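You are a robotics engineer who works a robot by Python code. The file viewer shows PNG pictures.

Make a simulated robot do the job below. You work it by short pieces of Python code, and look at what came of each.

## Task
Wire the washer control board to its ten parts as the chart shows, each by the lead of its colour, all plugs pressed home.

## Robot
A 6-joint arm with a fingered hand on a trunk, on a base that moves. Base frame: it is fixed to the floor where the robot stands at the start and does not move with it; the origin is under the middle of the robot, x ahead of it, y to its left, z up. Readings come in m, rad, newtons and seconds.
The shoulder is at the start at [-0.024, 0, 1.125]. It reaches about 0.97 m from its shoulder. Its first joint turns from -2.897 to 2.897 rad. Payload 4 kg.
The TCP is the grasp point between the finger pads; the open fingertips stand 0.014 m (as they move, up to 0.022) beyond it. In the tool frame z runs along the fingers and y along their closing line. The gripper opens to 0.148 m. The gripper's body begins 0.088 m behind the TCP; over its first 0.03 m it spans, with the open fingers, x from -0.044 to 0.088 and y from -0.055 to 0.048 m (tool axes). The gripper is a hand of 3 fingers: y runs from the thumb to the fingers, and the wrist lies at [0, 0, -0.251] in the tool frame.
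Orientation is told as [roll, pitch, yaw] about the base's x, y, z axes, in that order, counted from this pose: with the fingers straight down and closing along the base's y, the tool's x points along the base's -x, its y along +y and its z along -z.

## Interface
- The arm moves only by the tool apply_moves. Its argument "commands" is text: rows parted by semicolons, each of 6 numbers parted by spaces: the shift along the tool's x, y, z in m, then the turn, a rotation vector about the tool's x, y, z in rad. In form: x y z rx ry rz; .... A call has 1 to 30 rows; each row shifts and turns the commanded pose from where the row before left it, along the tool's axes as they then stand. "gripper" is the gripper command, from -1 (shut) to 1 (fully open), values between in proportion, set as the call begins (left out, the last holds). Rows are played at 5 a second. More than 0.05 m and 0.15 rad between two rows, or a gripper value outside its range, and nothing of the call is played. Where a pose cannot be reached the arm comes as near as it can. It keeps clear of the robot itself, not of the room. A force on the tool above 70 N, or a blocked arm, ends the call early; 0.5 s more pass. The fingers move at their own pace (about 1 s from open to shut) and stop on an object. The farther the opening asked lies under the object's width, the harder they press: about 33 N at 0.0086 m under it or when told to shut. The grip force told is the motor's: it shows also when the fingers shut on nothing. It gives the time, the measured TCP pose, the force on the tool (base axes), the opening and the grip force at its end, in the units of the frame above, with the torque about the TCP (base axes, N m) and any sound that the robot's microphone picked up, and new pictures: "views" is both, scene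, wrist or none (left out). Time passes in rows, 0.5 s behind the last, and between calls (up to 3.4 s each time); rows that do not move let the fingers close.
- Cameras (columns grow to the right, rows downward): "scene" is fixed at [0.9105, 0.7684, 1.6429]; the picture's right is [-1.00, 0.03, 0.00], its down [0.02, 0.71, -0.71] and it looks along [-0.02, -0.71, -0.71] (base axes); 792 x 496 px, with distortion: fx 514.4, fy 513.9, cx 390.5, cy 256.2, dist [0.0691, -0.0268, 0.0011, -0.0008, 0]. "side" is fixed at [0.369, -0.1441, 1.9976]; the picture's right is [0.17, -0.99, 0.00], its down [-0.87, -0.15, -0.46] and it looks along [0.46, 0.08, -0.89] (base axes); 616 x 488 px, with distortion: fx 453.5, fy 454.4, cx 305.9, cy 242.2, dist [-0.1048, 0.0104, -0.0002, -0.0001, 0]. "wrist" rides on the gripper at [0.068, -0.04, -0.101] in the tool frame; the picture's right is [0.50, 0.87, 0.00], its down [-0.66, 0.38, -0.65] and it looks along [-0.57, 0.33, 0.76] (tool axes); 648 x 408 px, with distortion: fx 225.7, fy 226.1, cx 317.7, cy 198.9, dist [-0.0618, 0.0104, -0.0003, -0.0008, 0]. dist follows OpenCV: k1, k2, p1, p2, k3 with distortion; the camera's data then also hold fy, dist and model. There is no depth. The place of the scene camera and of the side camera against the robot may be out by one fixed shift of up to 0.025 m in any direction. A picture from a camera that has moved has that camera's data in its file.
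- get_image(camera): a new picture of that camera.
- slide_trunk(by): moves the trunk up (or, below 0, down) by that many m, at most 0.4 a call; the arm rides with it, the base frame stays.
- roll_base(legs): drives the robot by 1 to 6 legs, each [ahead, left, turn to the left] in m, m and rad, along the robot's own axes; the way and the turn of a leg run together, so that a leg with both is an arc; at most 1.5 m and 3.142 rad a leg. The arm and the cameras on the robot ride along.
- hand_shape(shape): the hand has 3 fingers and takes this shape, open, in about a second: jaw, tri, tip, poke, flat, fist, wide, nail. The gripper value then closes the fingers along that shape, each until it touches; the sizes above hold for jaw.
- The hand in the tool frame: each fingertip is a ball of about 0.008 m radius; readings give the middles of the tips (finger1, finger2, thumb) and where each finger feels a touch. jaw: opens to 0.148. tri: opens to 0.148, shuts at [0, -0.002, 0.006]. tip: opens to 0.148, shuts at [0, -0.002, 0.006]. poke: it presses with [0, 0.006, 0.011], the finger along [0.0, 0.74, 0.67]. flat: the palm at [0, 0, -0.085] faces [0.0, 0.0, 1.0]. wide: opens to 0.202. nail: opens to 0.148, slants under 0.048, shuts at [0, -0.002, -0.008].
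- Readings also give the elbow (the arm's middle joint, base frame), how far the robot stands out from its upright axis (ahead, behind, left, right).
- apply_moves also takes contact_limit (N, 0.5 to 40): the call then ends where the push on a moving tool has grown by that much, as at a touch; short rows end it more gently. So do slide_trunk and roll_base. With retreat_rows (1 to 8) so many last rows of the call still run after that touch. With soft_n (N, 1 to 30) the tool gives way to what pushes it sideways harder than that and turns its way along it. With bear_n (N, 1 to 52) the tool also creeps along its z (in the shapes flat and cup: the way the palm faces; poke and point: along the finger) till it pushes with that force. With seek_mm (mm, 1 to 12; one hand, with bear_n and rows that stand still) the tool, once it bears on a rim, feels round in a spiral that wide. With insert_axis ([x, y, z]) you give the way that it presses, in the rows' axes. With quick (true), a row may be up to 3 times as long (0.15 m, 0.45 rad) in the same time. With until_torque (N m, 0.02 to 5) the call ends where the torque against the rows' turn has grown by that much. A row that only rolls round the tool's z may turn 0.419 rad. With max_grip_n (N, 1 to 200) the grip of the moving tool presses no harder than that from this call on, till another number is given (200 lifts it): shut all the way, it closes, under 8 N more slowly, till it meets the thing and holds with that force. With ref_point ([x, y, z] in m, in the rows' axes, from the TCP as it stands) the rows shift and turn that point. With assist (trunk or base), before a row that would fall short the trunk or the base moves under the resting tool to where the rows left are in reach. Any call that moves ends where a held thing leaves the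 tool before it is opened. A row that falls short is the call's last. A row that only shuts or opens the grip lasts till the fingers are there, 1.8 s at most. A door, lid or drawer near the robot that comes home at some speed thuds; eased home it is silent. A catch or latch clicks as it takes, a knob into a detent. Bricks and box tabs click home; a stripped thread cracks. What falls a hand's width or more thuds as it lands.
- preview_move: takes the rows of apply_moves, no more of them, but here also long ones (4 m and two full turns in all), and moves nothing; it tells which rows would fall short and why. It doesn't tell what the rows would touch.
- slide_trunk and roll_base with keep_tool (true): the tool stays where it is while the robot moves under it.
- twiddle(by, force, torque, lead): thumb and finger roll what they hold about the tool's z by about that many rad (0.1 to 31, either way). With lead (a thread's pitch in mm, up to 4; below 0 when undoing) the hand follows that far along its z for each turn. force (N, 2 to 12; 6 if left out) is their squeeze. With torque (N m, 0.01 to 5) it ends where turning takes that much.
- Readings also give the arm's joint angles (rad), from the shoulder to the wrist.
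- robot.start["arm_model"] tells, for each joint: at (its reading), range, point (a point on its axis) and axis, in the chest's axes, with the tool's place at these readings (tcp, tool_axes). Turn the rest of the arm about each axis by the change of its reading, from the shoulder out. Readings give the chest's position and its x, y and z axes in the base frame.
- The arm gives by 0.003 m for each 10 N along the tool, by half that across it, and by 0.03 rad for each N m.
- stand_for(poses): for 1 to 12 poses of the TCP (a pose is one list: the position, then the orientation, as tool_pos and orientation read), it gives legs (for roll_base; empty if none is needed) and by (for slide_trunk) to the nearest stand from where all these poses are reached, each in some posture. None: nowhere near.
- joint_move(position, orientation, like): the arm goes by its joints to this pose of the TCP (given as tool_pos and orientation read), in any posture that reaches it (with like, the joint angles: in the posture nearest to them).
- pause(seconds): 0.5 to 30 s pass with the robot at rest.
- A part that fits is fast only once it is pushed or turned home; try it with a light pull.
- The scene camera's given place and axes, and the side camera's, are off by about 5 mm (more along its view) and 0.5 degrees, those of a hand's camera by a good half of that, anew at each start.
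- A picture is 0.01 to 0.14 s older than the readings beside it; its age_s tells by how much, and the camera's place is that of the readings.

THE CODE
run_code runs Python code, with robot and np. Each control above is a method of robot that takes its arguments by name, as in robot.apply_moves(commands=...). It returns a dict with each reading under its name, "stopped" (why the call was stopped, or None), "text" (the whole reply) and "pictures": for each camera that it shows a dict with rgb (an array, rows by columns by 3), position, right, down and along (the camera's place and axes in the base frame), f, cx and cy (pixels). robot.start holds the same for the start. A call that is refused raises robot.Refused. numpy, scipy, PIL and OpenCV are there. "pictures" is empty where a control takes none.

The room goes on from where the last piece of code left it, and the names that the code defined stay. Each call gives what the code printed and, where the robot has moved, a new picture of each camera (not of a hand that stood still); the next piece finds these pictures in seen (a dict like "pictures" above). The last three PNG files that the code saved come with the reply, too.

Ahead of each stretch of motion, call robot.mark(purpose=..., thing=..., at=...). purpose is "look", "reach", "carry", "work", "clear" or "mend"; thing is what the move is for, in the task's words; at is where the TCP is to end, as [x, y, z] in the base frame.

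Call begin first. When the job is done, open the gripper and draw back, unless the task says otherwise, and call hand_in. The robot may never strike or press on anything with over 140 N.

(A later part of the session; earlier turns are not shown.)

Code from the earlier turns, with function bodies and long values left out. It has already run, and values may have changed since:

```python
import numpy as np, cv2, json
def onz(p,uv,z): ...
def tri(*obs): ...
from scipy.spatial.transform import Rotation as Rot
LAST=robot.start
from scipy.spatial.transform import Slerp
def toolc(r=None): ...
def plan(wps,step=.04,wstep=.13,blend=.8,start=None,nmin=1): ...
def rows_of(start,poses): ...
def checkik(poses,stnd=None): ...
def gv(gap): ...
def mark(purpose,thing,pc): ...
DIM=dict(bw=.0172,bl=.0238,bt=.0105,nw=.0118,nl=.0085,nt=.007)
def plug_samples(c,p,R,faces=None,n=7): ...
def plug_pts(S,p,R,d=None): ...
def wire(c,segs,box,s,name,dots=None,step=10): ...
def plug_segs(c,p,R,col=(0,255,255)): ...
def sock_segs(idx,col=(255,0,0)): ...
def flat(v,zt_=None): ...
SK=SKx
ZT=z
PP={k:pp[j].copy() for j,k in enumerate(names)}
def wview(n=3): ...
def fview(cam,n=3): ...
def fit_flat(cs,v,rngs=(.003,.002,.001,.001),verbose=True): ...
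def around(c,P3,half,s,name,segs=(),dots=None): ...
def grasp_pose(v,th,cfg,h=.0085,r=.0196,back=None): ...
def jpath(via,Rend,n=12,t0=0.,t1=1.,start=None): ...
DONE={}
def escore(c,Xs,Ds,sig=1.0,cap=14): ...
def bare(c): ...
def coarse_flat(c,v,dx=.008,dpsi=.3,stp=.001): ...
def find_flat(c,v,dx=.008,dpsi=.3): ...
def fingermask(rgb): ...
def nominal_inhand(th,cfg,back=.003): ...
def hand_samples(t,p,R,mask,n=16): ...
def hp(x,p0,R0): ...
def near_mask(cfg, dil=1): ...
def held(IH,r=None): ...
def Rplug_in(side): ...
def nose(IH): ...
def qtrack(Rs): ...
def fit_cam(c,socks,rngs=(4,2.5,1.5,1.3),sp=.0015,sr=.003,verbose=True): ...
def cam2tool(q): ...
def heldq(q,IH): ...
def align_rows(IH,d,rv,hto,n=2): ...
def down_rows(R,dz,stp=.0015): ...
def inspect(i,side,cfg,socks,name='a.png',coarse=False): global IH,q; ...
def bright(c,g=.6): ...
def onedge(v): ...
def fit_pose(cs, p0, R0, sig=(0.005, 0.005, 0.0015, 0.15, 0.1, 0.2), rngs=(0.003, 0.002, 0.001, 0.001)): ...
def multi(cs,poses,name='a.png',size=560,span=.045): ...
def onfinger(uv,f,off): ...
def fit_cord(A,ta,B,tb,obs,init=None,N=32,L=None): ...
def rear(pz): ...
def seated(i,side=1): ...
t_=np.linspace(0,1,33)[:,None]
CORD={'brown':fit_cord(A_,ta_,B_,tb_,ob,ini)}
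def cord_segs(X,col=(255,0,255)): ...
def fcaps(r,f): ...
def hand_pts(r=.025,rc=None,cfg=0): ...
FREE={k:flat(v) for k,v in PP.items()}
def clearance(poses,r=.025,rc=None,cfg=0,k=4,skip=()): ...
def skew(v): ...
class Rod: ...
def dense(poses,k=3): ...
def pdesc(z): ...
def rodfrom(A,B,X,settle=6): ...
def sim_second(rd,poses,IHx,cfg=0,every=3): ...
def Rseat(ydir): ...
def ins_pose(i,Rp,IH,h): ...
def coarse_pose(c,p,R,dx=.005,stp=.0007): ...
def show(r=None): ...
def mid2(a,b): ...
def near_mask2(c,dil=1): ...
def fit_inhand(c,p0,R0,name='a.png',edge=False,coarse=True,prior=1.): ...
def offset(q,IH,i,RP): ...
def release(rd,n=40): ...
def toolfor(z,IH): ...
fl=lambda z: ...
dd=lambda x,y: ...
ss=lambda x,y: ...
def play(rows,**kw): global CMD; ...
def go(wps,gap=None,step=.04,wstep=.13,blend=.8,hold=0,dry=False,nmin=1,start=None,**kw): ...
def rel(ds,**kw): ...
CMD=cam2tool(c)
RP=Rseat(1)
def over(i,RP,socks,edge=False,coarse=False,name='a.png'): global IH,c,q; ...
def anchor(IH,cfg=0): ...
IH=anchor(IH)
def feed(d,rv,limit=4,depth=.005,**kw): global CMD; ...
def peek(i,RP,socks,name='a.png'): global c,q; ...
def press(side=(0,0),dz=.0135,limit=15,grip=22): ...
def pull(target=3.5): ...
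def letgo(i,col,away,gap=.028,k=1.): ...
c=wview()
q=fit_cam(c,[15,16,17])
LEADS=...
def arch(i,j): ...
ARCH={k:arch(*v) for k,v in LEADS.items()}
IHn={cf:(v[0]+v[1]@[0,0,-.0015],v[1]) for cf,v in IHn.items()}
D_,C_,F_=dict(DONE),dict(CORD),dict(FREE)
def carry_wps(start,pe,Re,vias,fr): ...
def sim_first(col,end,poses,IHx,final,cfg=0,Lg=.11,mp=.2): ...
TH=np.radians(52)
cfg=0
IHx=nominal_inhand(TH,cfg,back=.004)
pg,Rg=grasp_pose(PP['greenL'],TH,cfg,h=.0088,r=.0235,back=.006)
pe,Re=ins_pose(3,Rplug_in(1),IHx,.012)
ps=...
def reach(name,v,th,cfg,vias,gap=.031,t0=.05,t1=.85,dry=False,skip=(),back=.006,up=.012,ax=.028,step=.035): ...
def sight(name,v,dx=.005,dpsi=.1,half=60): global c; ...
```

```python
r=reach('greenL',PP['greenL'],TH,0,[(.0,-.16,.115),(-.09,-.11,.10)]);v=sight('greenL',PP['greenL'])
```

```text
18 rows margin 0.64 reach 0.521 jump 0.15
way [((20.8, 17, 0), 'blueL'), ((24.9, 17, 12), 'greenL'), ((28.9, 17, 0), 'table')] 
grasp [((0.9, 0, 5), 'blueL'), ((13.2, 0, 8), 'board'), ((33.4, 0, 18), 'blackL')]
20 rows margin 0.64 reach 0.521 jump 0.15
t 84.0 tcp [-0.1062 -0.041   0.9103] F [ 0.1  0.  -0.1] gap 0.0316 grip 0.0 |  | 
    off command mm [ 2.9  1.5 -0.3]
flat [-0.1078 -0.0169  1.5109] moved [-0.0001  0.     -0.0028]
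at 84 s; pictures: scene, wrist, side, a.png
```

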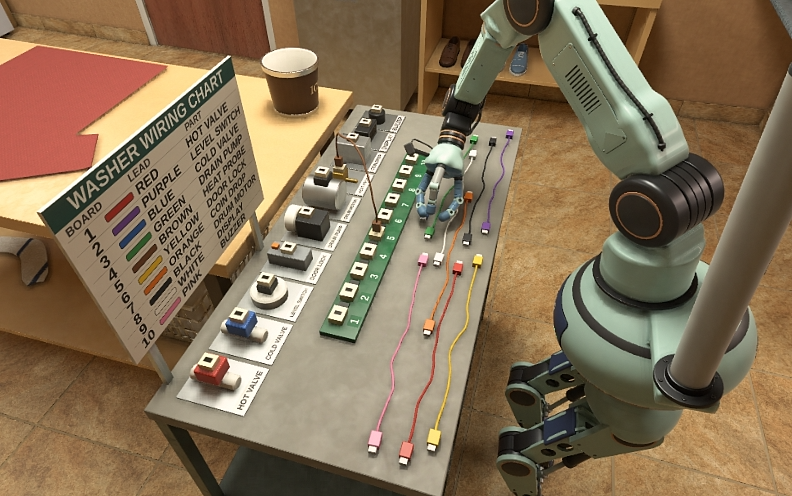

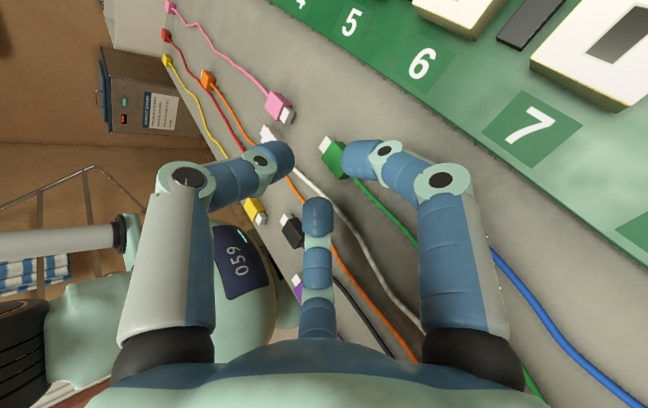

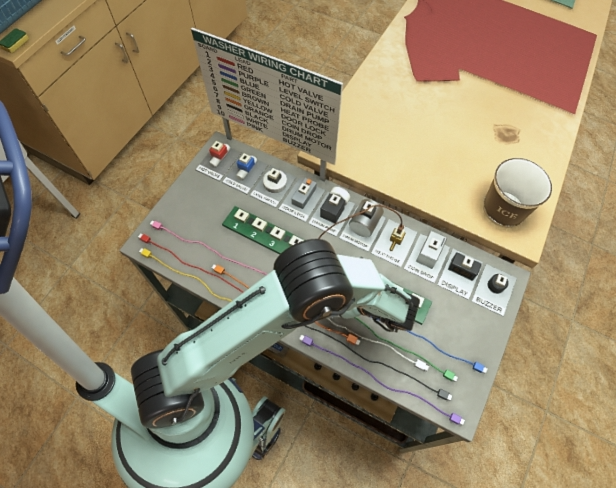

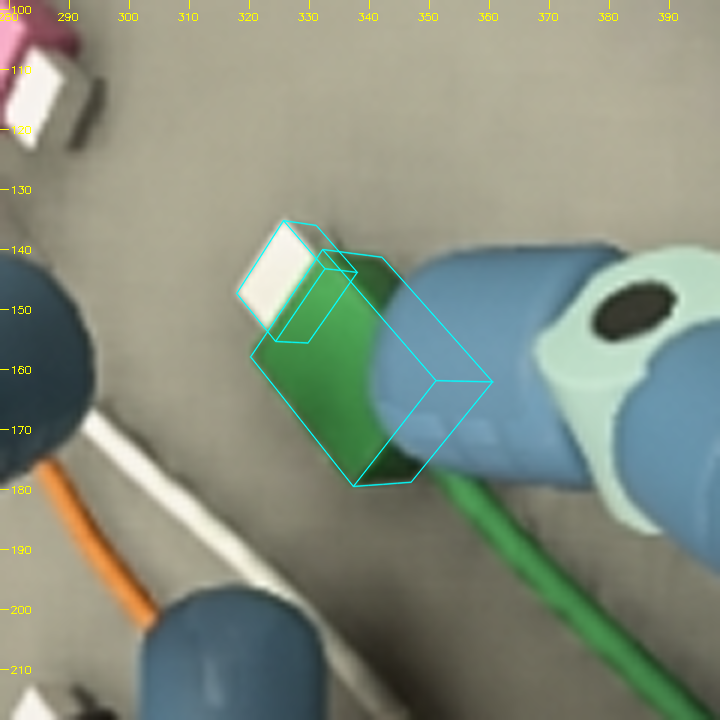

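```python
PAIR={0:(0,1),1:(1,2)}
def descend(v,th,cfg,back=.006,lim=2.5):
    global CMD,c
    CMD=cam2tool(c);pg,Rg=grasp_pose(v,th,cfg,h=.0088,r=.023,back=back)
    s0,a=plan([(pg+[0,0,.010],Rg)],step=.008,start=CMD);b=down_rows(Rg,.0135,.0023)
    r=play(rows_of(s0,a)+b,contact_limit=lim)
    c=wview();w=fit_flat(c,v,rngs=(.0015,.001,.001),verbose=False);p,R=cam2tool(c);m=(np.array(LAST['fingertips'])[list(PAIR[cfg])]@R.T+p-flat(w)[0])@flat(w)[1]
    print('tips in the plug frame mm',np.round(m*1e3,1).tolist(),'plug moved',np.round(w-v,4));return w,m
def close(w,m,th,cfg,grip=13,back=.006,drop=.002):
    mm=m.mean(0);sh=flat(w)[1]@np.array([np.clip(-back-mm[0],-.003,.003)*.7,-mm[1]*.6,0])
    mark('work','plug',CMD[0]);return rel([sh+[0,0,-drop*.5],[0,0,-drop*.5],[0,0,0],[0,0,0]],gripper=-1,max_grip_n=grip)
def lift(th,cfg,what,dp=(0,0,.035)):
    global c,IH
    p,R=CMD;mark('carry',what,p+dp);r=go([(p+dp,R)],step=.014,hold=1)
    c=wview();IH=nominal_inhand(th,cfg,back=.0035);IH=anchor((IH[0]+IH[1]@[0,0,-.0015],IH[1]),cfg);IH=fit_inhand(c,*IH)
w,m=descend(v,TH,0)
if m[:,2].max()<.0045 and abs(m[:,1].mean())<.003:
    r=close(w,m,TH,0);lift(TH,0,'green plug to board socket 4')
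```

```text
t 87.0 tcp [-0.1087 -0.0203  0.8816] F [-0.2  0.7  2. ] gap 0.0317 grip 0.1 | stopped in row 11: the force on the tool changed by as much as was ask | 
    off command mm [0. 0. 0.]
tips in the plug frame mm [[-5.9, -20.3, 3.1], [-5.8, 19.5, 4.1]] plug moved [ 0.0002  0.0005 -0.0055]
t 88.3 tcp [-0.1099 -0.0203  0.8796] F [-0.2  0.4  1.2] gap 0.0097 grip 0.0 |  | 
    tips [[0.0174, 0.0094, 0.0054], [-0.0161, 0.0073, 0.0062], [0.0006, -0.0066, 0.0062]] touch [[0.0353, 0.0289, -0.0201], [-0.0082, 0.0077, 0.0066], None]
    off command mm [-1.   0.1  0. ]
5 rows margin 0.70 reach 0.494 jump 0.03
t 89.9 tcp [-0.1079 -0.0215  0.9144] F [ 0.3  0.2 -0.2] gap 0.005 grip 12.9 |  | 
    tips [[0.0152, 0.0073, 0.005], [-0.013, 0.0063, 0.0052], [0.0005, -0.0002, 0.0042]] touch [[0.0095, 0.0073, 0.0049], [-0.0078, 0.0062, 0.0051], [-0.0003, 0.0045, 0.0064]]
    off command mm [ 1.  -1.1 -0.2]
anchor shift mm 1.0
in hand dx mm [ 0.7 -0.  -2.9] rot [0.089 0.174 0.035] n 59 rms 0.71 | theta 61.8 tips along plug mm [-5.9  5.5 -4.1  3.9 -2.5 11.2]
at 90 s; pictures: scene, wrist, side, a.png
```

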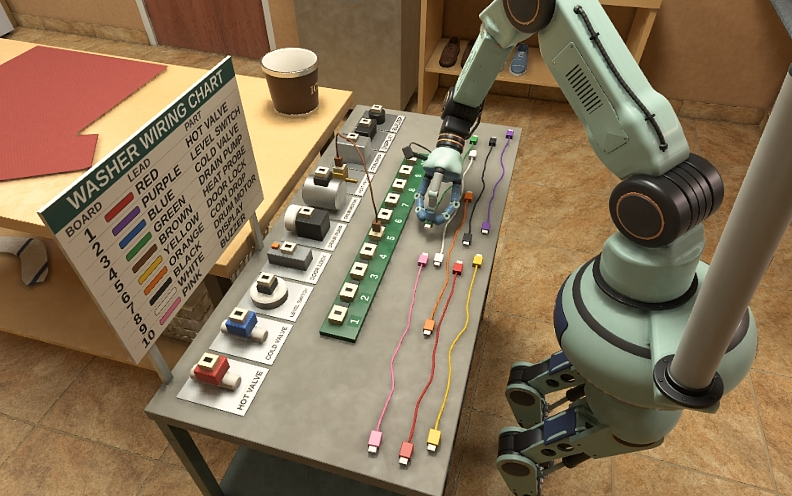

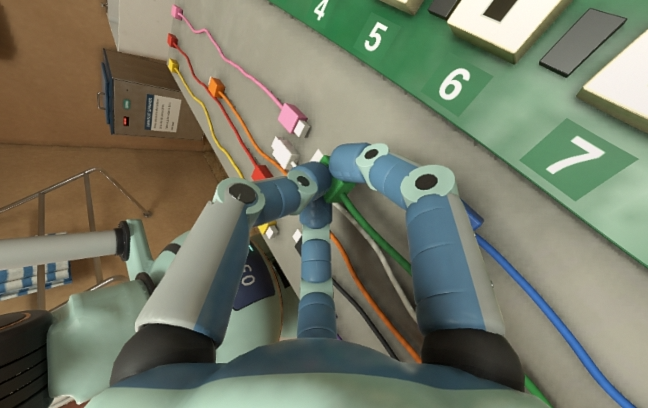

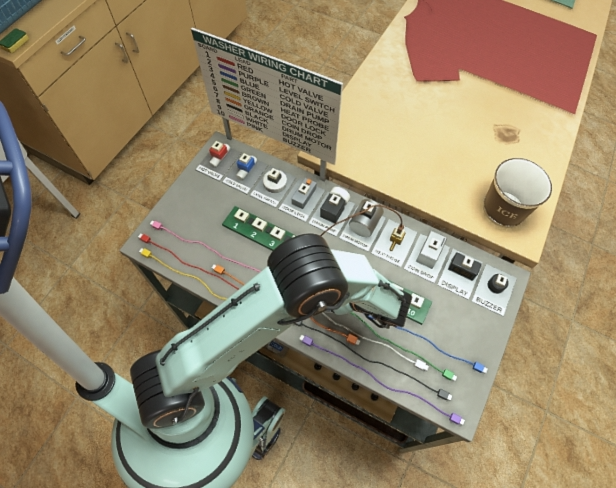

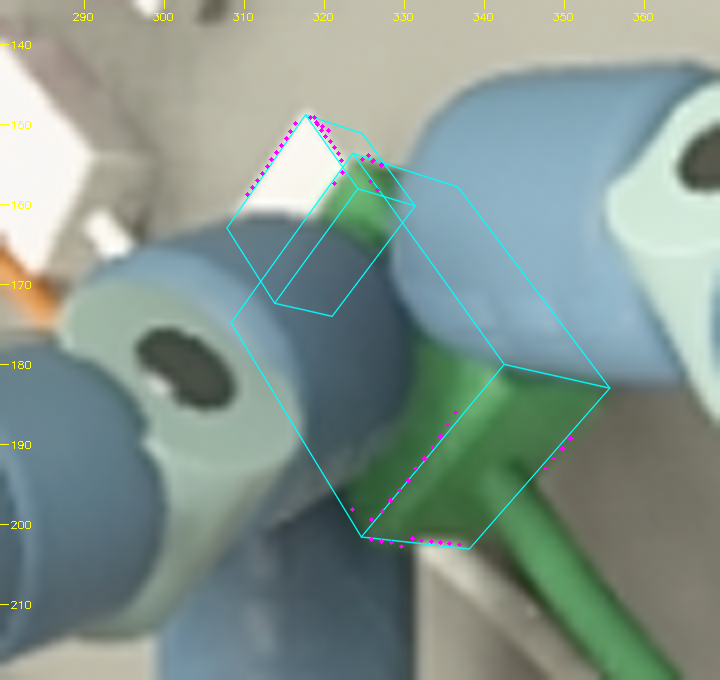

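```python
def close(w,m,th,cfg,grip=13,back=.006,drop=.002):
    mm=m.mean(0);sh=flat(w)[1]@np.array([np.clip(-back-mm[0],-.003,.003)*.7,-mm[1]*.6,0])
    mark('work','plug',CMD[0]);r=rel([sh+[0,0,-drop*.5],[0,0,-drop*.5]]+[[0,0,0]]*5,gripper=-1,max_grip_n=grip)
    if r['grip_force']<.8*grip: r=rel([[0,0,0]]*2)
    return r
def carry(name,i,side,vias,fr,cfg=0,dry=False,h=.012,step=.03,wstep=.13):
    global RP,ps
    RP=Rplug_in(side);pe,Re=ins_pose(i,RP,IH,h);wps=carry_wps(CMD,pe,Re,vias,fr)
    ps=go(wps,dry=True,step=step,wstep=wstep);print('way',clearance(ps,r=.0155,rc=.001,cfg=cfg,skip=(name,),k=3),'home',clearance([ins_pose(i,RP,IH,-DIM['nl'])],r=.0155,rc=.001,cfg=cfg,skip=(name,),k=3))
    if dry: return ps
    mark('carry','%s plug to %s'%(name[:-1],SN[i]),pe);return go(wps,step=step,wstep=wstep,hold=3)
SN=['board socket %d'%(k+1) for k in range(10)]+['the '+s for s in('hot valve','cold valve','level switch','door lock','drain pump','drum motor','heat probe','coin drop','display','buzzer')]
def over(i,RP,socks,cfg=0,edge=False,coarse=False,name='a.png'):
    global IH,q,c
    c=wview();IH=anchor(IH,cfg);IH=fit_inhand(c,*IH,edge=edge,coarse=coarse,name=None);q=fit_cam(c,socks);d,rv=offset(q,IH,i,RP);q2=dict(q);q2['rgb']=bright(q,.65)
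    wire(q2,sock_segs(socks)+plug_segs(q,*heldq(q,IH)),(265,105,370,215),7,name,dots=q['dots']);return d,rv
r=carry('greenL',3,1,[(-.092,.06,.095),(-.035,.105,.09)],[.4,.9])
d,rv=over(3,RP,[1,2,3])
```

```text
13 rows margin 0.45 reach 0.496 jump 0.28
way [((24.1, 12, 24), 'sock3'), ((32.5, 12, 28), 'sock2'), ((37.2, 12, 24), 'board')] home [((2.8, 0, 24), 'sock3'), ((12.2, 0, 28), 'sock2'), ((15.9, 0, 24), 'board')]
16 rows margin 0.45 reach 0.496 jump 0.28
t 93.2 tcp [-0.0025  0.1021  0.926 ] F [-0.2 -0.1 -0.4] gap 0.0047 grip 13.7 |  | 
    tips [[0.0152, 0.0073, 0.005], [-0.013, 0.0063, 0.0052], [0.0005, 0.0012, 0.0021]] touch [[0.0106, 0.0073, 0.0048], [-0.0075, 0.0064, 0.0044], [-0.0008, 0.0061, 0.0056]]
    off command mm [-0.4 -0.8  1.9]
anchor shift mm 0.6
in hand dx mm [ 0.5  0.2 -1.6] rot [-0.032 -0.043 -0.018] n 62 rms 0.51 | theta 59.5 tips along plug mm [-5.4  6.3 -4.1  5.5 -4.5 12.2]
cam fit mm [ 0.2643  0.2214 -2.0594] rot [-0.0016  0.0024 -0.0007] n 121 rms 0.87
nose - slot mm [ 1.4 -0.6 12.8] plug rot [ 0.046 -0.014  0.025]
at 93 s; pictures: scene, wrist, side, a.png
```

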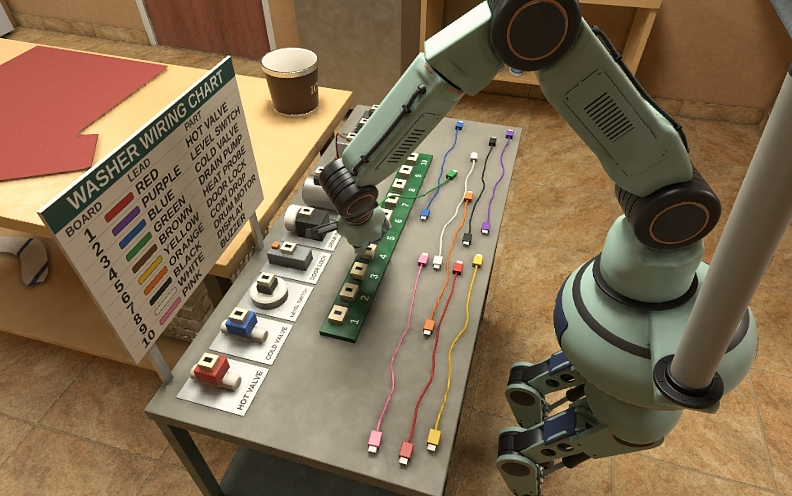

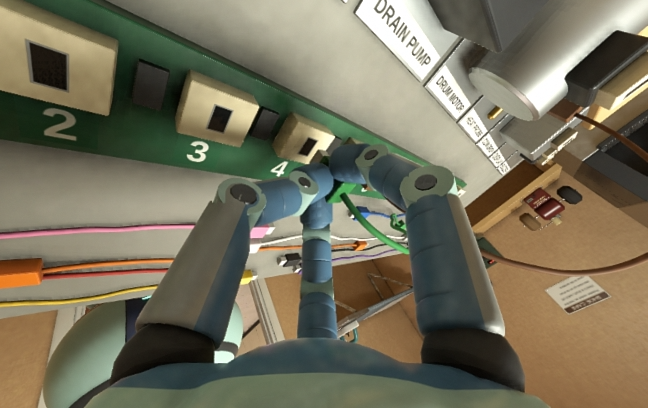

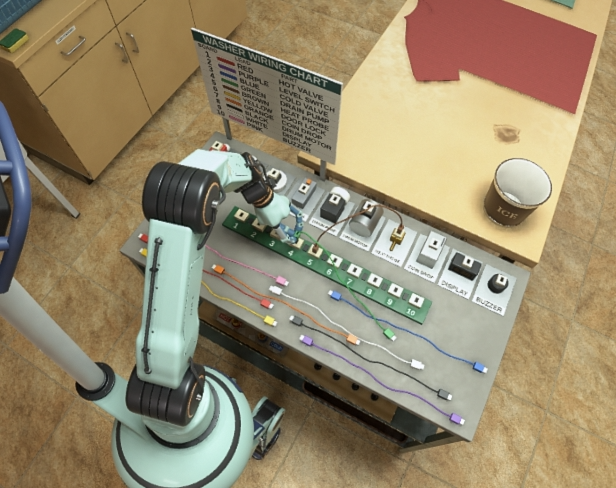

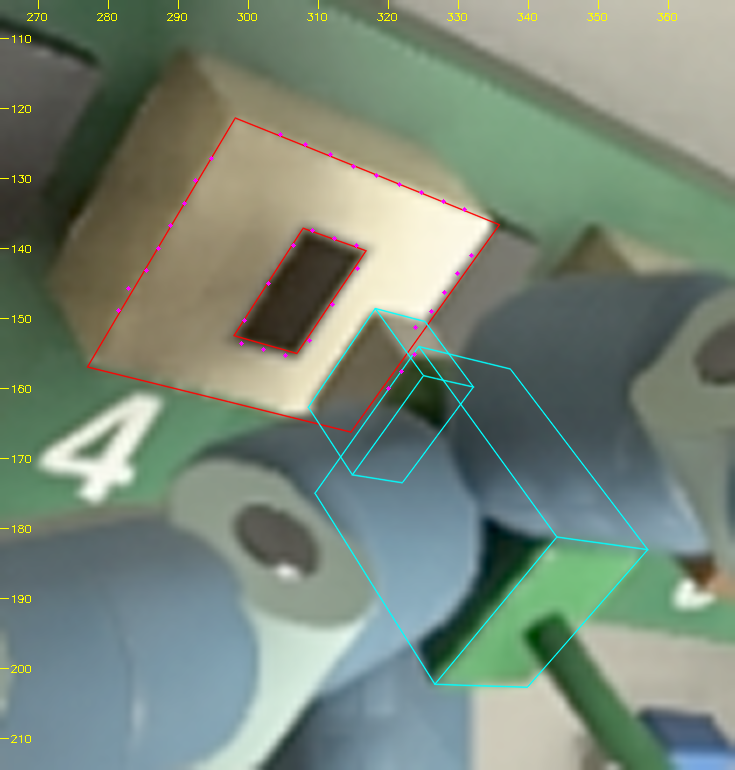

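```python
def snapped(r): return 'snap' in r['text'] or 'click' in r['text']
def seat(i,col,socks,d,rv,grip=20):
    mark('work','%s plug into %s'%(col,SN[i]),toolc()[0]-[0,0,d[2]+.009])
    r=feed(d,rv);d,rv=peek(i,RP,socks)
    if d[2]>-.0008 or np.abs(d[:2]).max()>.003: print('NOT ENTERED?');return False
    r=press((0,0),dz=DIM['nl']+d[2]+.0095,limit=23,grip=grip);ok=snapped(r);d,rv=peek(i,RP,socks,'b.png')
    if not ok: print('NO SNAP');return False
    r=pull(3.5);return r.get('mean force',r['wrist_force'])[2]<-1.5
ok=seat(3,'green',[1,2,3],d,rv);print(ok)
if ok: r=letgo(3,'green',(0,1))
```

```text
t 95.3 tcp [-0.0014  0.104   0.9098] F [0.8 0.8 1.6] gap 0.0048 grip 13.1 | stopped in row 8: the force on the tool changed by as much as was aske | 
    tips [[0.0144, 0.0079, 0.0048], [-0.0133, 0.0069, 0.005], [0.0005, 0.0012, 0.0021]] touch [[0.0099, 0.0076, 0.0054], [-0.0081, 0.0069, 0.0054], [-0.0009, 0.0062, 0.0063]]
    off command mm [0. 0. 0.]
nose - slot mm [ 0.  -0.4 -1.6] plug rot [-0.004 -0.002 -0.002]
t 97.8 tcp [-0.0024  0.107   0.8985] F [-3.5  5.9 15.1] gap 0.0051 grip 19.7 |  | snap
    tips [[0.0145, 0.0031, 0.0042], [-0.0122, 0.0036, 0.0044], [0.0006, 0.0069, -0.0009]] touch [[0.0103, 0.0062, 0.0118], [-0.0103, 0.0029, 0.0125], [-0.001, 0.0093, 0.0036]]
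    heard: snap
    off command mm [-1.  3.  6.]
nose - slot mm [  0.1   2.  -13.3] plug rot [-0.009 -0.003 -0.003]
t 99.8 tcp [-0.0014  0.105   0.9032] F [-1.1  3.2 -0.4] gap 0.0013 grip 0.0 |  | 
    tips [[0.0126, 0.0008, 0.005], [-0.0151, 0.0052, 0.0049], [-0.0002, 0.0044, 0.0021]] touch [None, [-0.0083, 0.0054, 0.0062], None]
    off command mm [-0.   1.   0.9]
False
at 100 s; pictures: scene, wrist, side, a.png, b.png
```

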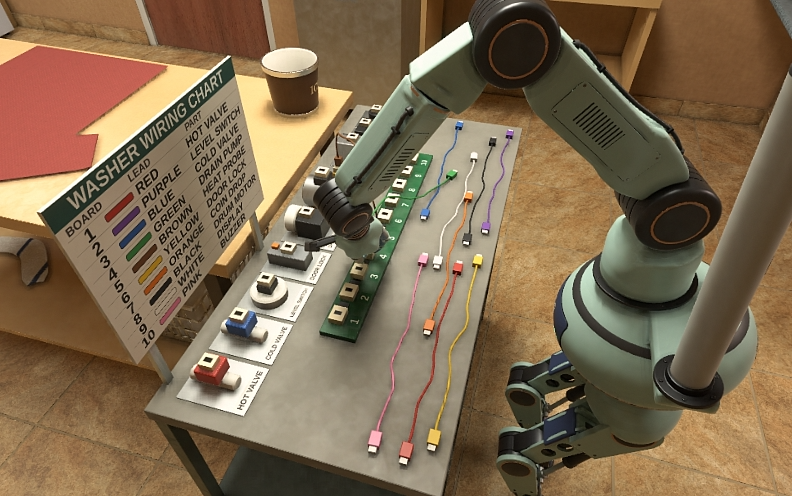

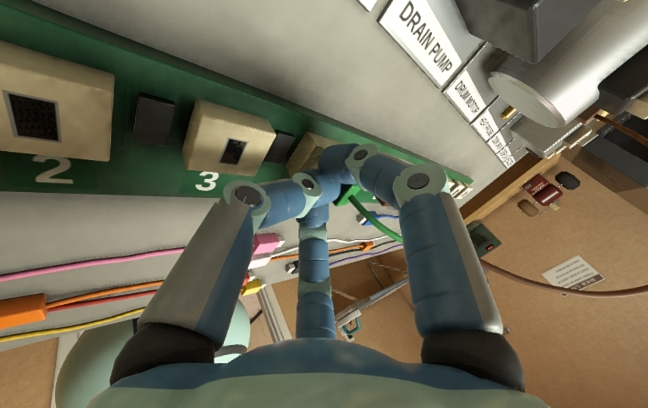

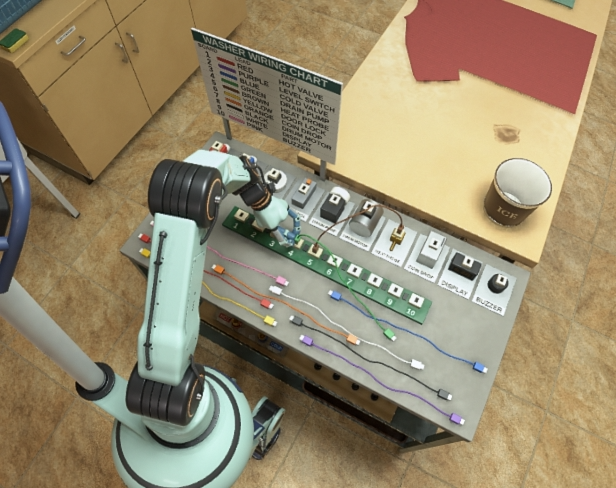

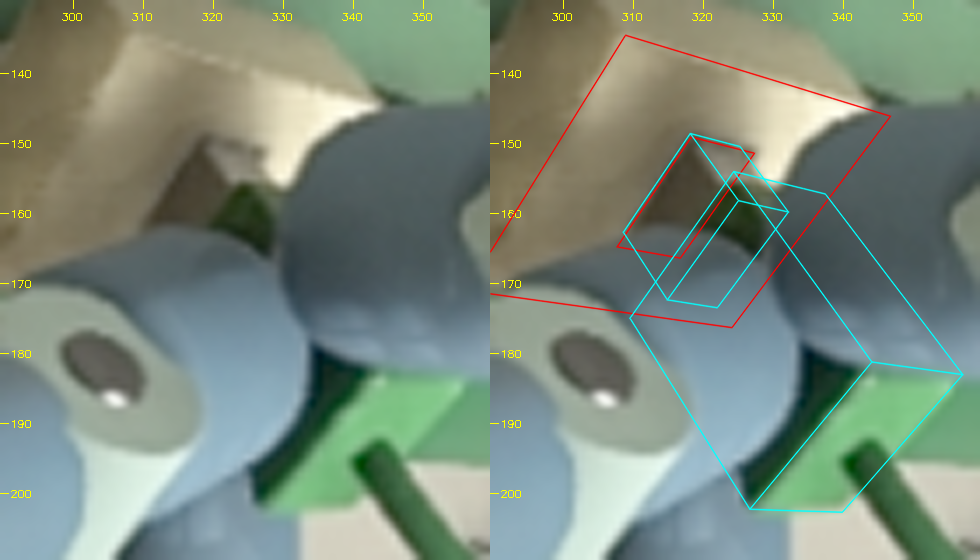

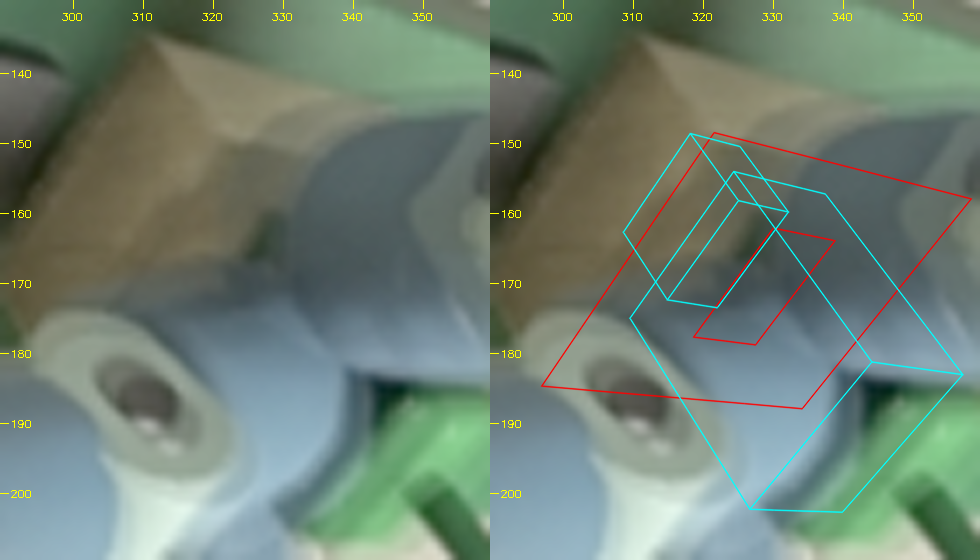

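```python
c=wview();q=fit_cam(c,[1,2,3]);CMD=cam2tool(q);p,R=CMD
pt=SK[3]+[0,.002,.018]-R@np.array([0,.0082,.006]);print(pt-p)
mark('mend','green plug in board socket 4, pull test',pt)
r=rel([[0,0,.003],pt-p-[0,0,.003],[0,0,0]],gripper=gv(.025))
r=rel([[0,0,0]]*5,gripper=gv(.004),max_grip_n=22)
c=wview();q=fit_cam(c,[1,2,3],verbose=False);p,R=cam2tool(q);print(np.round((np.array(LAST['fingertips'])@R.T+p-SK[3])*1e3,1))
r=pull(3.5)
c=wview();q=fit_cam(c,[1,2,3],verbose=False);p,R=cam2tool(q);print(np.round((np.array(LAST['fingertips'])@R.T+p-SK[3])*1e3,1))
```

```text
cam fit mm [-0.4789 -0.5819 -0.9869] rot [0.0005 0.002  0.0006] n 61 rms 0.85
[ 0.0005 -0.003   0.0024]
t 100.7 tcp [0.0003 0.1009 0.9047] F [-0.2 -0.6 -0.5] gap 0.025 grip 0.0 |  | 
    off command mm [ 0.9 -1.2  0.9]
t 103.0 tcp [0.0002 0.1004 0.9047] F [-0.3 -0.5  0.3] gap 0.0141 grip 22.1 |  | 
    tips [[0.0134, 0.0029, 0.004], [-0.0127, 0.0031, 0.0042], [0.0001, -0.0042, 0.0007]] touch [[0.0106, 0.0024, 0.0039], [-0.0083, 0.0021, 0.0058], [0.0002, 0.0012, 0.0031]]
    off command mm [ 0.7 -1.7  0.9]
[[ 13.6   6.9  18.8]
 [-12.4   5.2  18.2]
 [ -0.1  14.   17.7]]
t 104.3 tcp [0.0002 0.1004 0.9051] F [ 0.1 -2.1 -5.3] gap 0.0141 grip 22.1 |  | 
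    tips [[0.0138, 0.0041, 0.0041], [-0.0127, 0.0031, 0.0042], [0.0001, -0.0042, 0.0007]] touch [[0.0087, 0.0036, 0.0045], [-0.0078, 0.0032, 0.005], [0.0004, 0.0005, 0.0026]]
    off command mm [ 0.7 -1.7 -0.8]
[[ 14.1   5.9  19.9]
 [-12.4   5.2  18.7]
 [ -0.1  14.   18.3]]
at 104 s; pictures: scene, wrist, side
```

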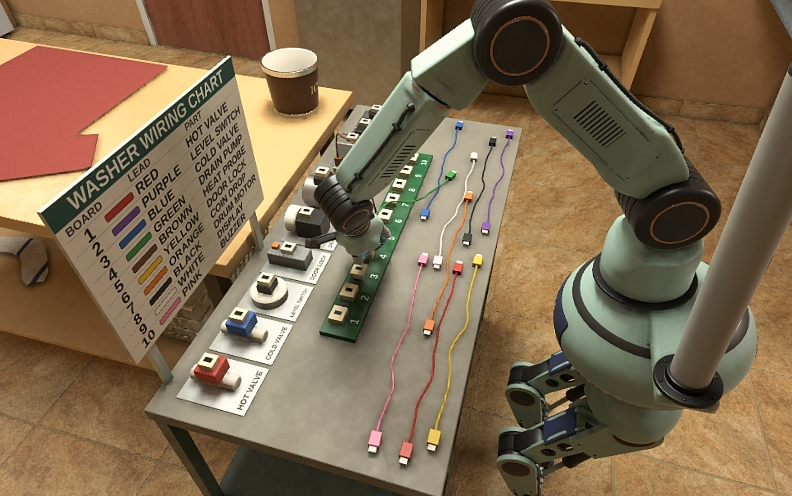

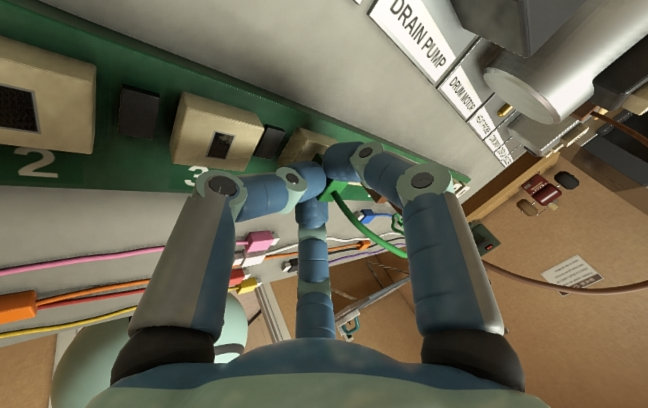

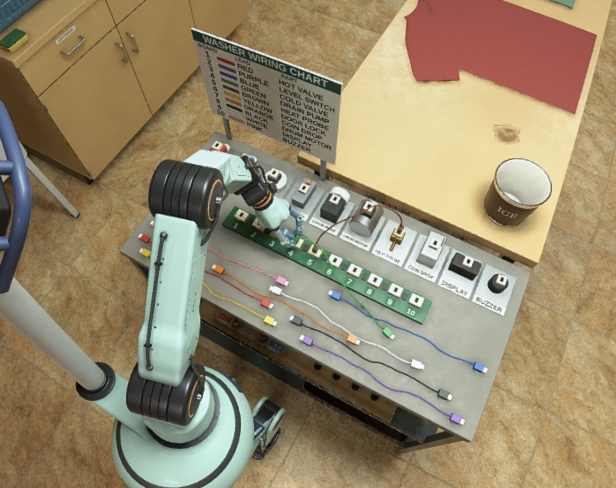

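```python
r=letgo(3,'green',(0,1));FREE.pop('greenL')
sc=fview('scene');dc=fview('side')
def locate(name,us,ud,psi,cams=None,edge=False):
    X=tri((sc,us),(dc,ud))[0] if(us is not None and ud is not None) else onz(sc,us,ZT+.012) if ud is None else onz(dc,ud,ZT+.012)
    print('top at',X-[0,0,ZT]);cams=[sc,dc] if cams is None else cams;best=(-1,)
    for ps_ in psi+np.arange(-.5,.51,.05):
        z=(onedge if edge else flat)([X[0],X[1],ps_]);g=np.arange(-.004,.0041,.001);G=np.array([(a,b,0) for a in g for b in g]);s_=0
        for k in cams:
            Xp,Dv=plug_pts(plug_samples(bare(k),*z),*z);s_=s_+escore(k,Xp[None]+G[:,None],np.broadcast_to(Dv,(len(G),)+Dv.shape),sig=.7,cap=30)
        if s_.max()>best[0]: best=(s_.max(),z[0]+G[s_.argmax()],z[1])
    z=fit_pose(cams,best[1],best[2],sig=(.003,.003,.001,.1,.06,.15),rngs=(.002,.001,.001));FREE[name]=z;PP[name]=np.array([z[0][0],z[0][1],np.arctan2(z[1][1,0],z[1][0,0])])
    multi(cams,[z],size=500,span=.075);return PP[name]
v=locate('greenR',(451.5,174),(389.5,333.5),-1.95)
for k in('whiteR','whiteL','blueL'): print(k,fit_flat([sc,dc],coarse_flat(dc,PP[k],dx=.012,dpsi=.2),rngs=(.002,.001),verbose=False)-PP[k])
```

```text
t 105.7 tcp [0.0001 0.1193 0.9478] F [0.3 0.6 0.4] gap 0.0282 grip 0.0 |  | 
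    off command mm [ 0.7 -2.8  1.9]
top at [-0.1107 -0.2455  0.0074]
pose [-0.1091 -0.2385  0.0056] nose dir [-0.2777 -0.9598 -0.0399] psi -1.852 width dir [ 0.9584 -0.2739 -0.0805] rms 0.51
whiteR [-0.0045  0.0101  0.1315]
whiteL [0.0006 0.0094 0.0789]
blueL [0.0002 0.0001 0.0483]
at 106 s; pictures: scene, wrist, side, a.png
```

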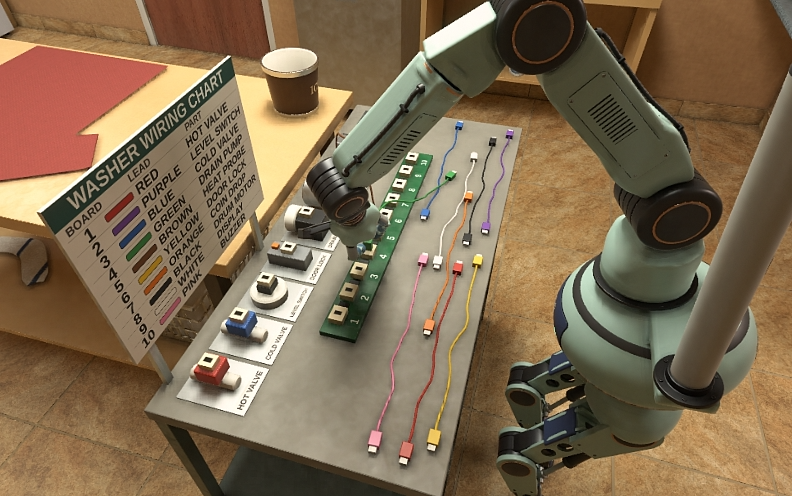

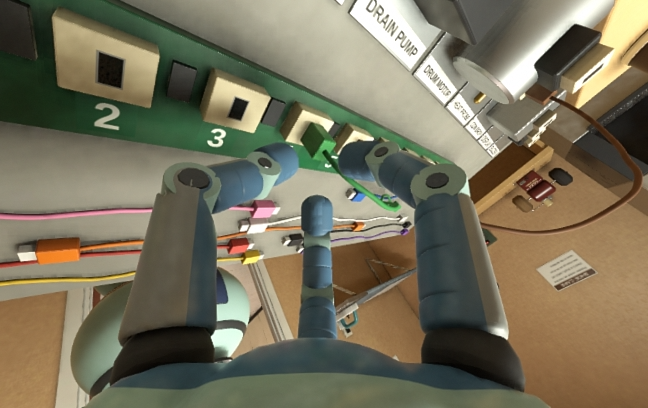

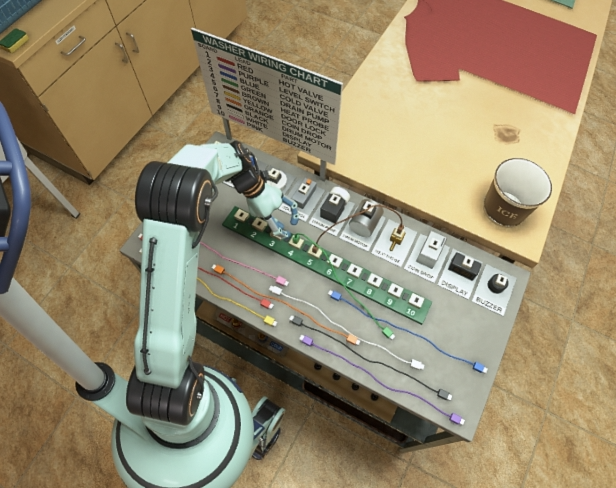

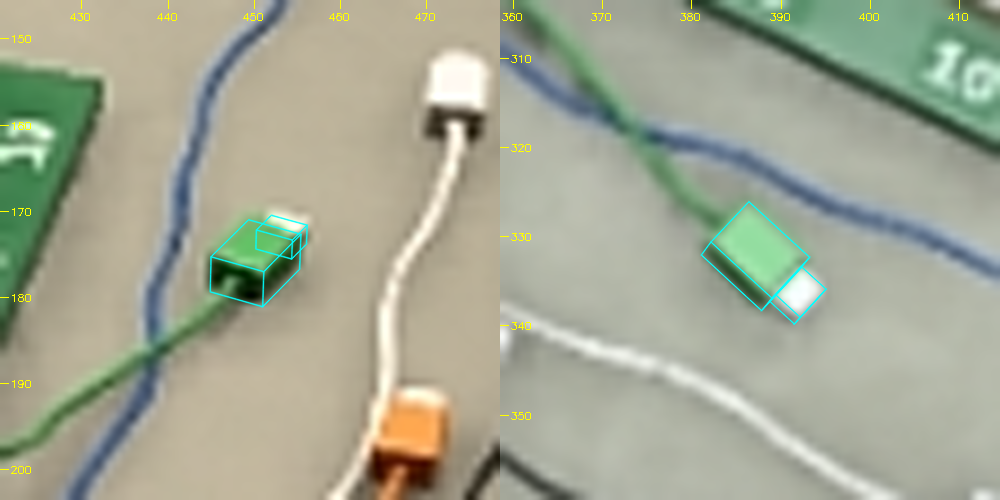

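```python
for k in('whiteR','whiteL'): PP[k]=fit_flat([sc,dc],coarse_flat(dc,PP[k],dx=.012,dpsi=.2),rngs=(.002,.001),verbose=False);FREE[k]=flat(PP[k])
PP['greenR'][2]=-1.93;FREE['greenR']=flat(PP['greenR'])
def rod_free(i,side,name):
    A,B=seated(i,side),FREE[name];a,(b,tb)=rear(A)[0],rear(B)
    ini=(1-t_)**3*a+3*(1-t_)**2*t_*(a+[0,0,.11])+3*(1-t_)*t_*t_*(b+.14*tb)+t_**3*b;r_=Rod(A,B,ini,Lg=.11,mp=.2)
    for _ in range(10): r_.step(B=B)
    print('tw0 %.2f'%r_.tw0);CORD[name[:-1]]=r_.curve();return r_
rd=rod_free(3,1,'greenR');wire(dc,cord_segs(rd.curve()),(280,215,410,345),4,'a.png')
TH=np.radians(52);cg=CORD.pop('green')
for cfg,side in[(0,-1),(1,1)]:
    IHx=nominal_inhand(TH+.1,cfg,back=.005);pg,Rg=grasp_pose(PP['greenR'],TH,cfg,h=.0088,r=.023,back=.006);pe,Re=ins_pose(14,Rplug_in(side),IHx,.012)
    vias=[(-.108,-.23,.05),(-.105,-.08,.13),(-.06,.085,.20),(.06,.10,.20),(.135,.06,.14)]
    wps=jpath([np.array([a,l,ZT+h]) for a,l,h in vias]+[pe+[0,0,.018],pe],Re,t0=.05,t1=.8,start=(pg,Rg));ps=plan(wps,step=.035,wstep=.13,start=(pg,Rg))[1]
    print(cfg,side,len(ps),clearance(ps,r=.0155,rc=.001,cfg=cfg,skip=('greenR',),k=3),clearance([ins_pose(14,Rplug_in(side),IHx,-.009)],r=.0155,rc=.001,cfg=cfg,k=3))
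    r2=sim_second(rd,[(pg,Rg)]+ps,IHx,cfg);print(np.round(r2.curve()[::3]-[0,0,ZT],3).tolist())
```

```text
tw0 -0.28
0 -1 21 [((-16.6, 19, 42), 'cord brown'), ((14.5, 20, 32), 'sock15'), ((19.3, 0, 0), 'table')] [((1.8, 0, 32), 'part15'), ((3.0, 0, 24), 'sock14'), ((4.2, 0, 34), 'sock15')]
hand-cord mm [ 9  6  8  8 -1  4 22 33 33 34 35 31 31 30] twist 2.33
[[0.0, 0.09, 0.048], [0.001, 0.098, 0.095], [0.008, 0.112, 0.14], [0.027, 0.121, 0.183], [0.061, 0.114, 0.215], [0.103, 0.093, 0.221], [0.135, 0.068, 0.197], [0.151, 0.054, 0.155], [0.153, 0.05, 0.107]]
1 1 29 [((8.6, 28, 47), 'chart'), ((18.9, 0, 24), 'table'), ((21.6, 0, 32), 'board')] [((3.0, 0, 0), 'sock14'), ((8.6, 0, 47), 'chart'), ((11.0, 0, 0), 'part14')]
hand-cord mm [ 9  7  8 14 18 21 21 21 21 22 26 28 24 20 14  7  1 -2  5 -4] twist 3.51
[[0.0, 0.09, 0.048], [0.022, 0.098, 0.088], [0.062, 0.119, 0.104], [0.103, 0.142, 0.111], [0.144, 0.156, 0.129], [0.176, 0.141, 0.16], [0.18, 0.098, 0.174], [0.163, 0.061, 0.152], [0.153, 0.05, 0.107]]
at 106 s; pictures: a.png
```

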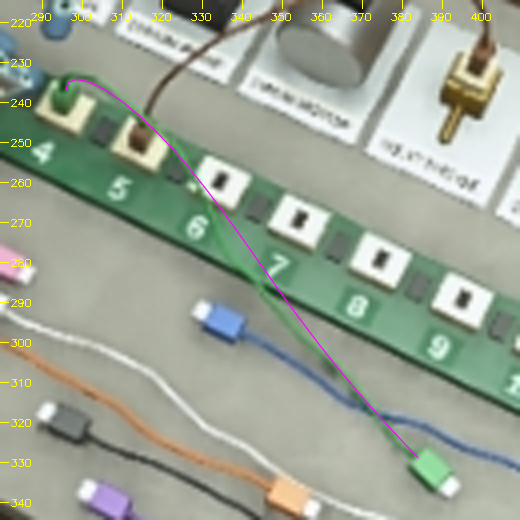

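```python
cfg=0;IHx=nominal_inhand(TH+.1,0,back=.005);pg,Rg=grasp_pose(PP['greenR'],TH,0,h=.0088,r=.023,back=.006);pe,Re=ins_pose(14,Rplug_in(-1),IHx,.012)
for vias,fr in[([(-.108,-.23,.05),(-.11,-.06,.13),(-.06,.13,.17),(.06,.17,.16),(.135,.115,.115)],[0,.3,.8,1,1]),([(-.108,-.23,.05),(-.11,-.06,.13),(-.06,.12,.18),(.06,.16,.16),(.14,.11,.11)],[0,.25,.6,.9,1])]:
    wps=carry_wps((pg,Rg),pe,Re,vias,fr);wps[-2]=(pe+[0,.012,.009],Re);ps=plan(wps,step=.035,wstep=.13,start=(pg,Rg))[1]
    print(len(ps),clearance(ps,r=.0155,rc=.001,skip=('greenR',),k=4));r2=sim_second(rd,[(pg,Rg)]+ps,IHx,0)
CORD['green']=cg
r=reach('greenR',PP['greenR'],TH,0,[(-.06,.12,.125),(-.135,.0,.13),(-.125,-.17,.085)],gap=.030,skip=('cord green',))
v=sight('greenR',PP['greenR'],dpsi=.2,half=80)
```

```text
22 [((-9.9, 20, 42), 'cord brown'), ((14.5, 21, 32), 'sock15'), ((19.3, 0, 0), 'table'), ((22.0, 0, 20), 'board')]
hand-cord mm [ 9  5 -3 -8  3 15 29 32 34 35 33 30 31 31 30] twist 2.33
22 [((-9.5, 20, 42), 'cord brown'), ((14.5, 21, 32), 'sock15'), ((19.1, 0, 0), 'table'), ((21.8, 0, 20), 'board')]
hand-cord mm [  9   5  -3 -10  -1  11  24  31  34  35  35  31  31  31  30] twist 2.33
25 rows margin 0.40 reach 0.503 jump 0.15
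way [((19.7, 24, 47), 'cord brown'), ((24.9, 24, 12), 'greenR'), ((26.0, 0, 0), 'cord green')] 
grasp [((4.0, 0, 20), 'board'), ((19.9, 0, 8), 'orangeR'), ((23.3, 0, 47), 'cord brown')]
27 rows margin 0.40 reach 0.503 jump 0.15
t 111.2 tcp [-0.0996 -0.2161  0.9131] F [ 0.1 -0.3  0.2] gap 0.0302 grip 0.2 |  | 
    off command mm [ 0.5 -1.6  2.6]
flat [-0.1077 -0.2397 -1.893 ] moved [ 0.0014 -0.0011  0.037 ]
at 111 s; pictures: scene, wrist, side, a.png
```

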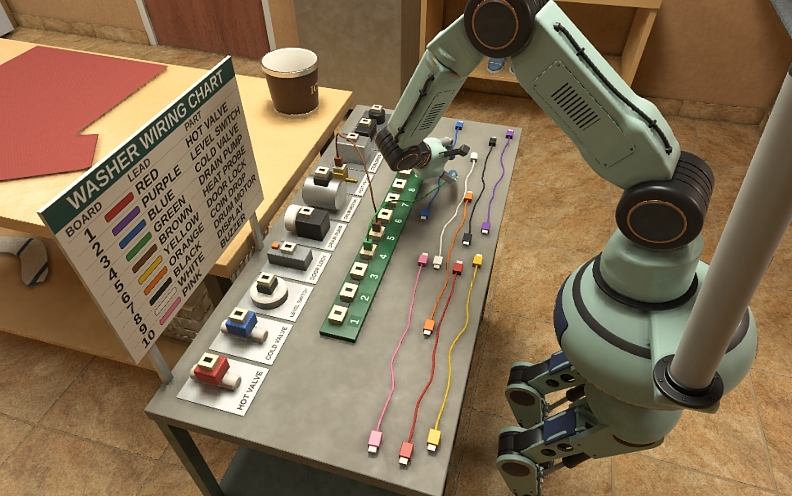

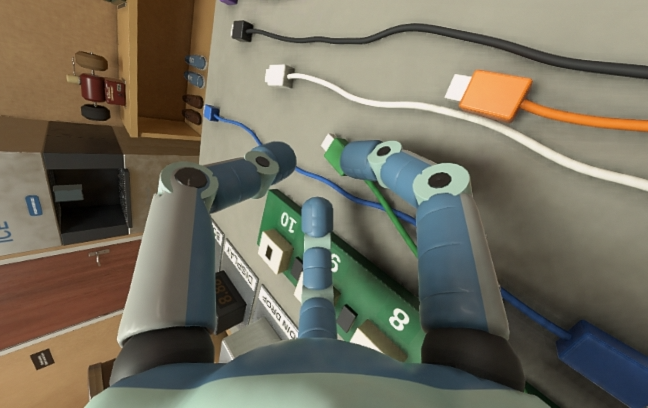

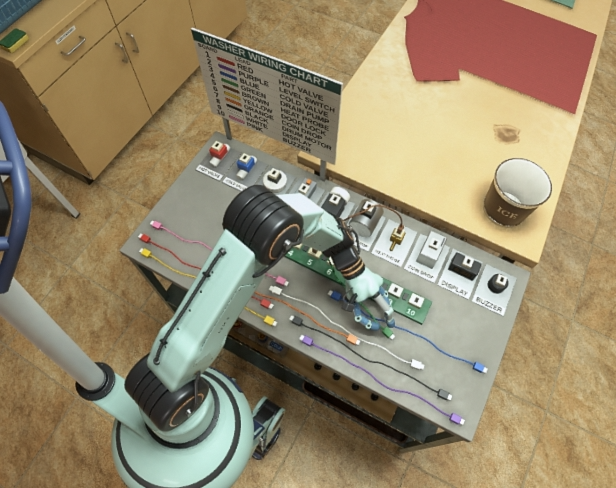

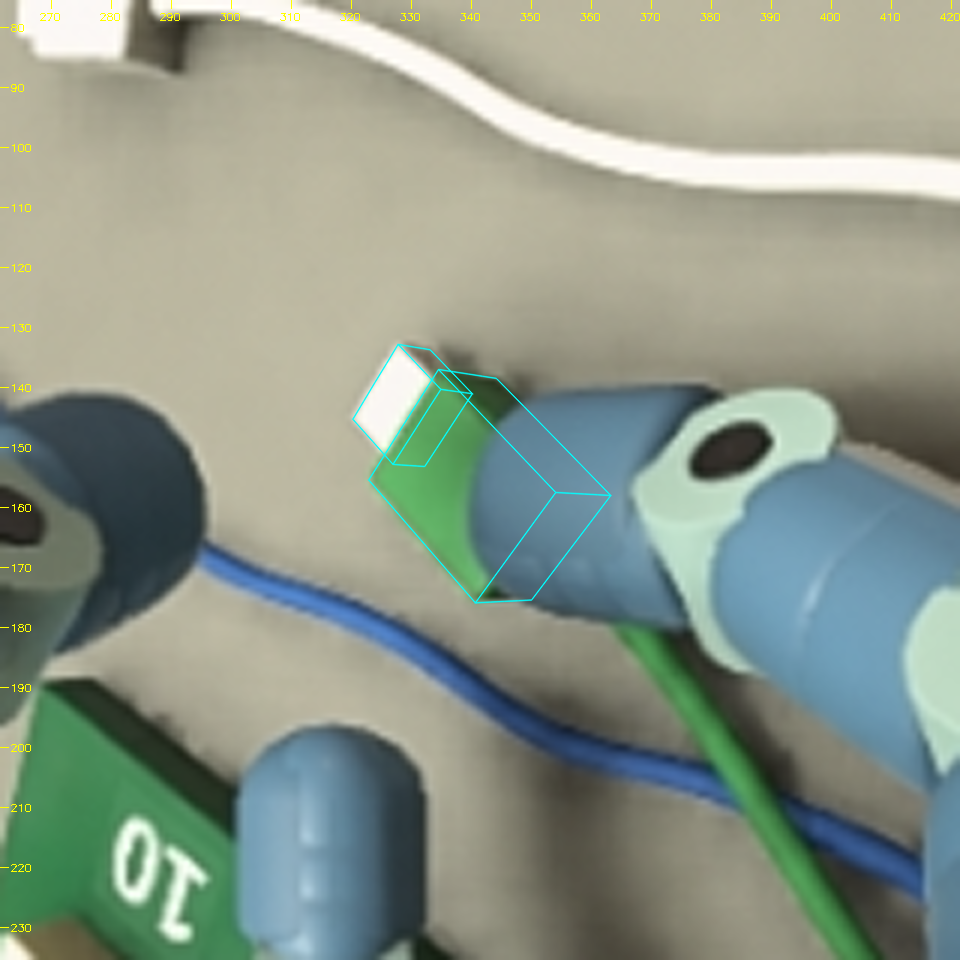

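```python
def inplug(c,v,pts,h=.002): return np.round(np.array([(onz(c,u,ZT+h)-flat(v)[0])@flat(v)[1] for u in pts])[:,:2]*1e3,1).tolist()
print(inplug(c,v,[(310,174),(327,182),(344,194),(360,201),(380,206)]))
w,m=descend(v,TH,0,lim=4);around(c,flat(w)[0],55,6,'a.png',plug_segs(c,*flat(w)));
```

```text
[[19.7, 35.9], [0.7, 27.4], [-18.2, 22.2], [-31.9, 15.5], [-45.5, 6.0]]
t 114.2 tcp [-0.1078 -0.2359  0.8816] F [ 0.3 -0.9  1.9] gap 0.0301 grip 0.1 | stopped in row 11: the force on the tool changed by as much as was ask | 
    off command mm [0. 0. 0.]
tips in the plug frame mm [[-5.4, -20.0, 2.8], [-5.4, 19.4, 4.7]] plug moved [-0.0014  0.0018 -0.0065]
at 114 s; pictures: scene, wrist, side, a.png
```

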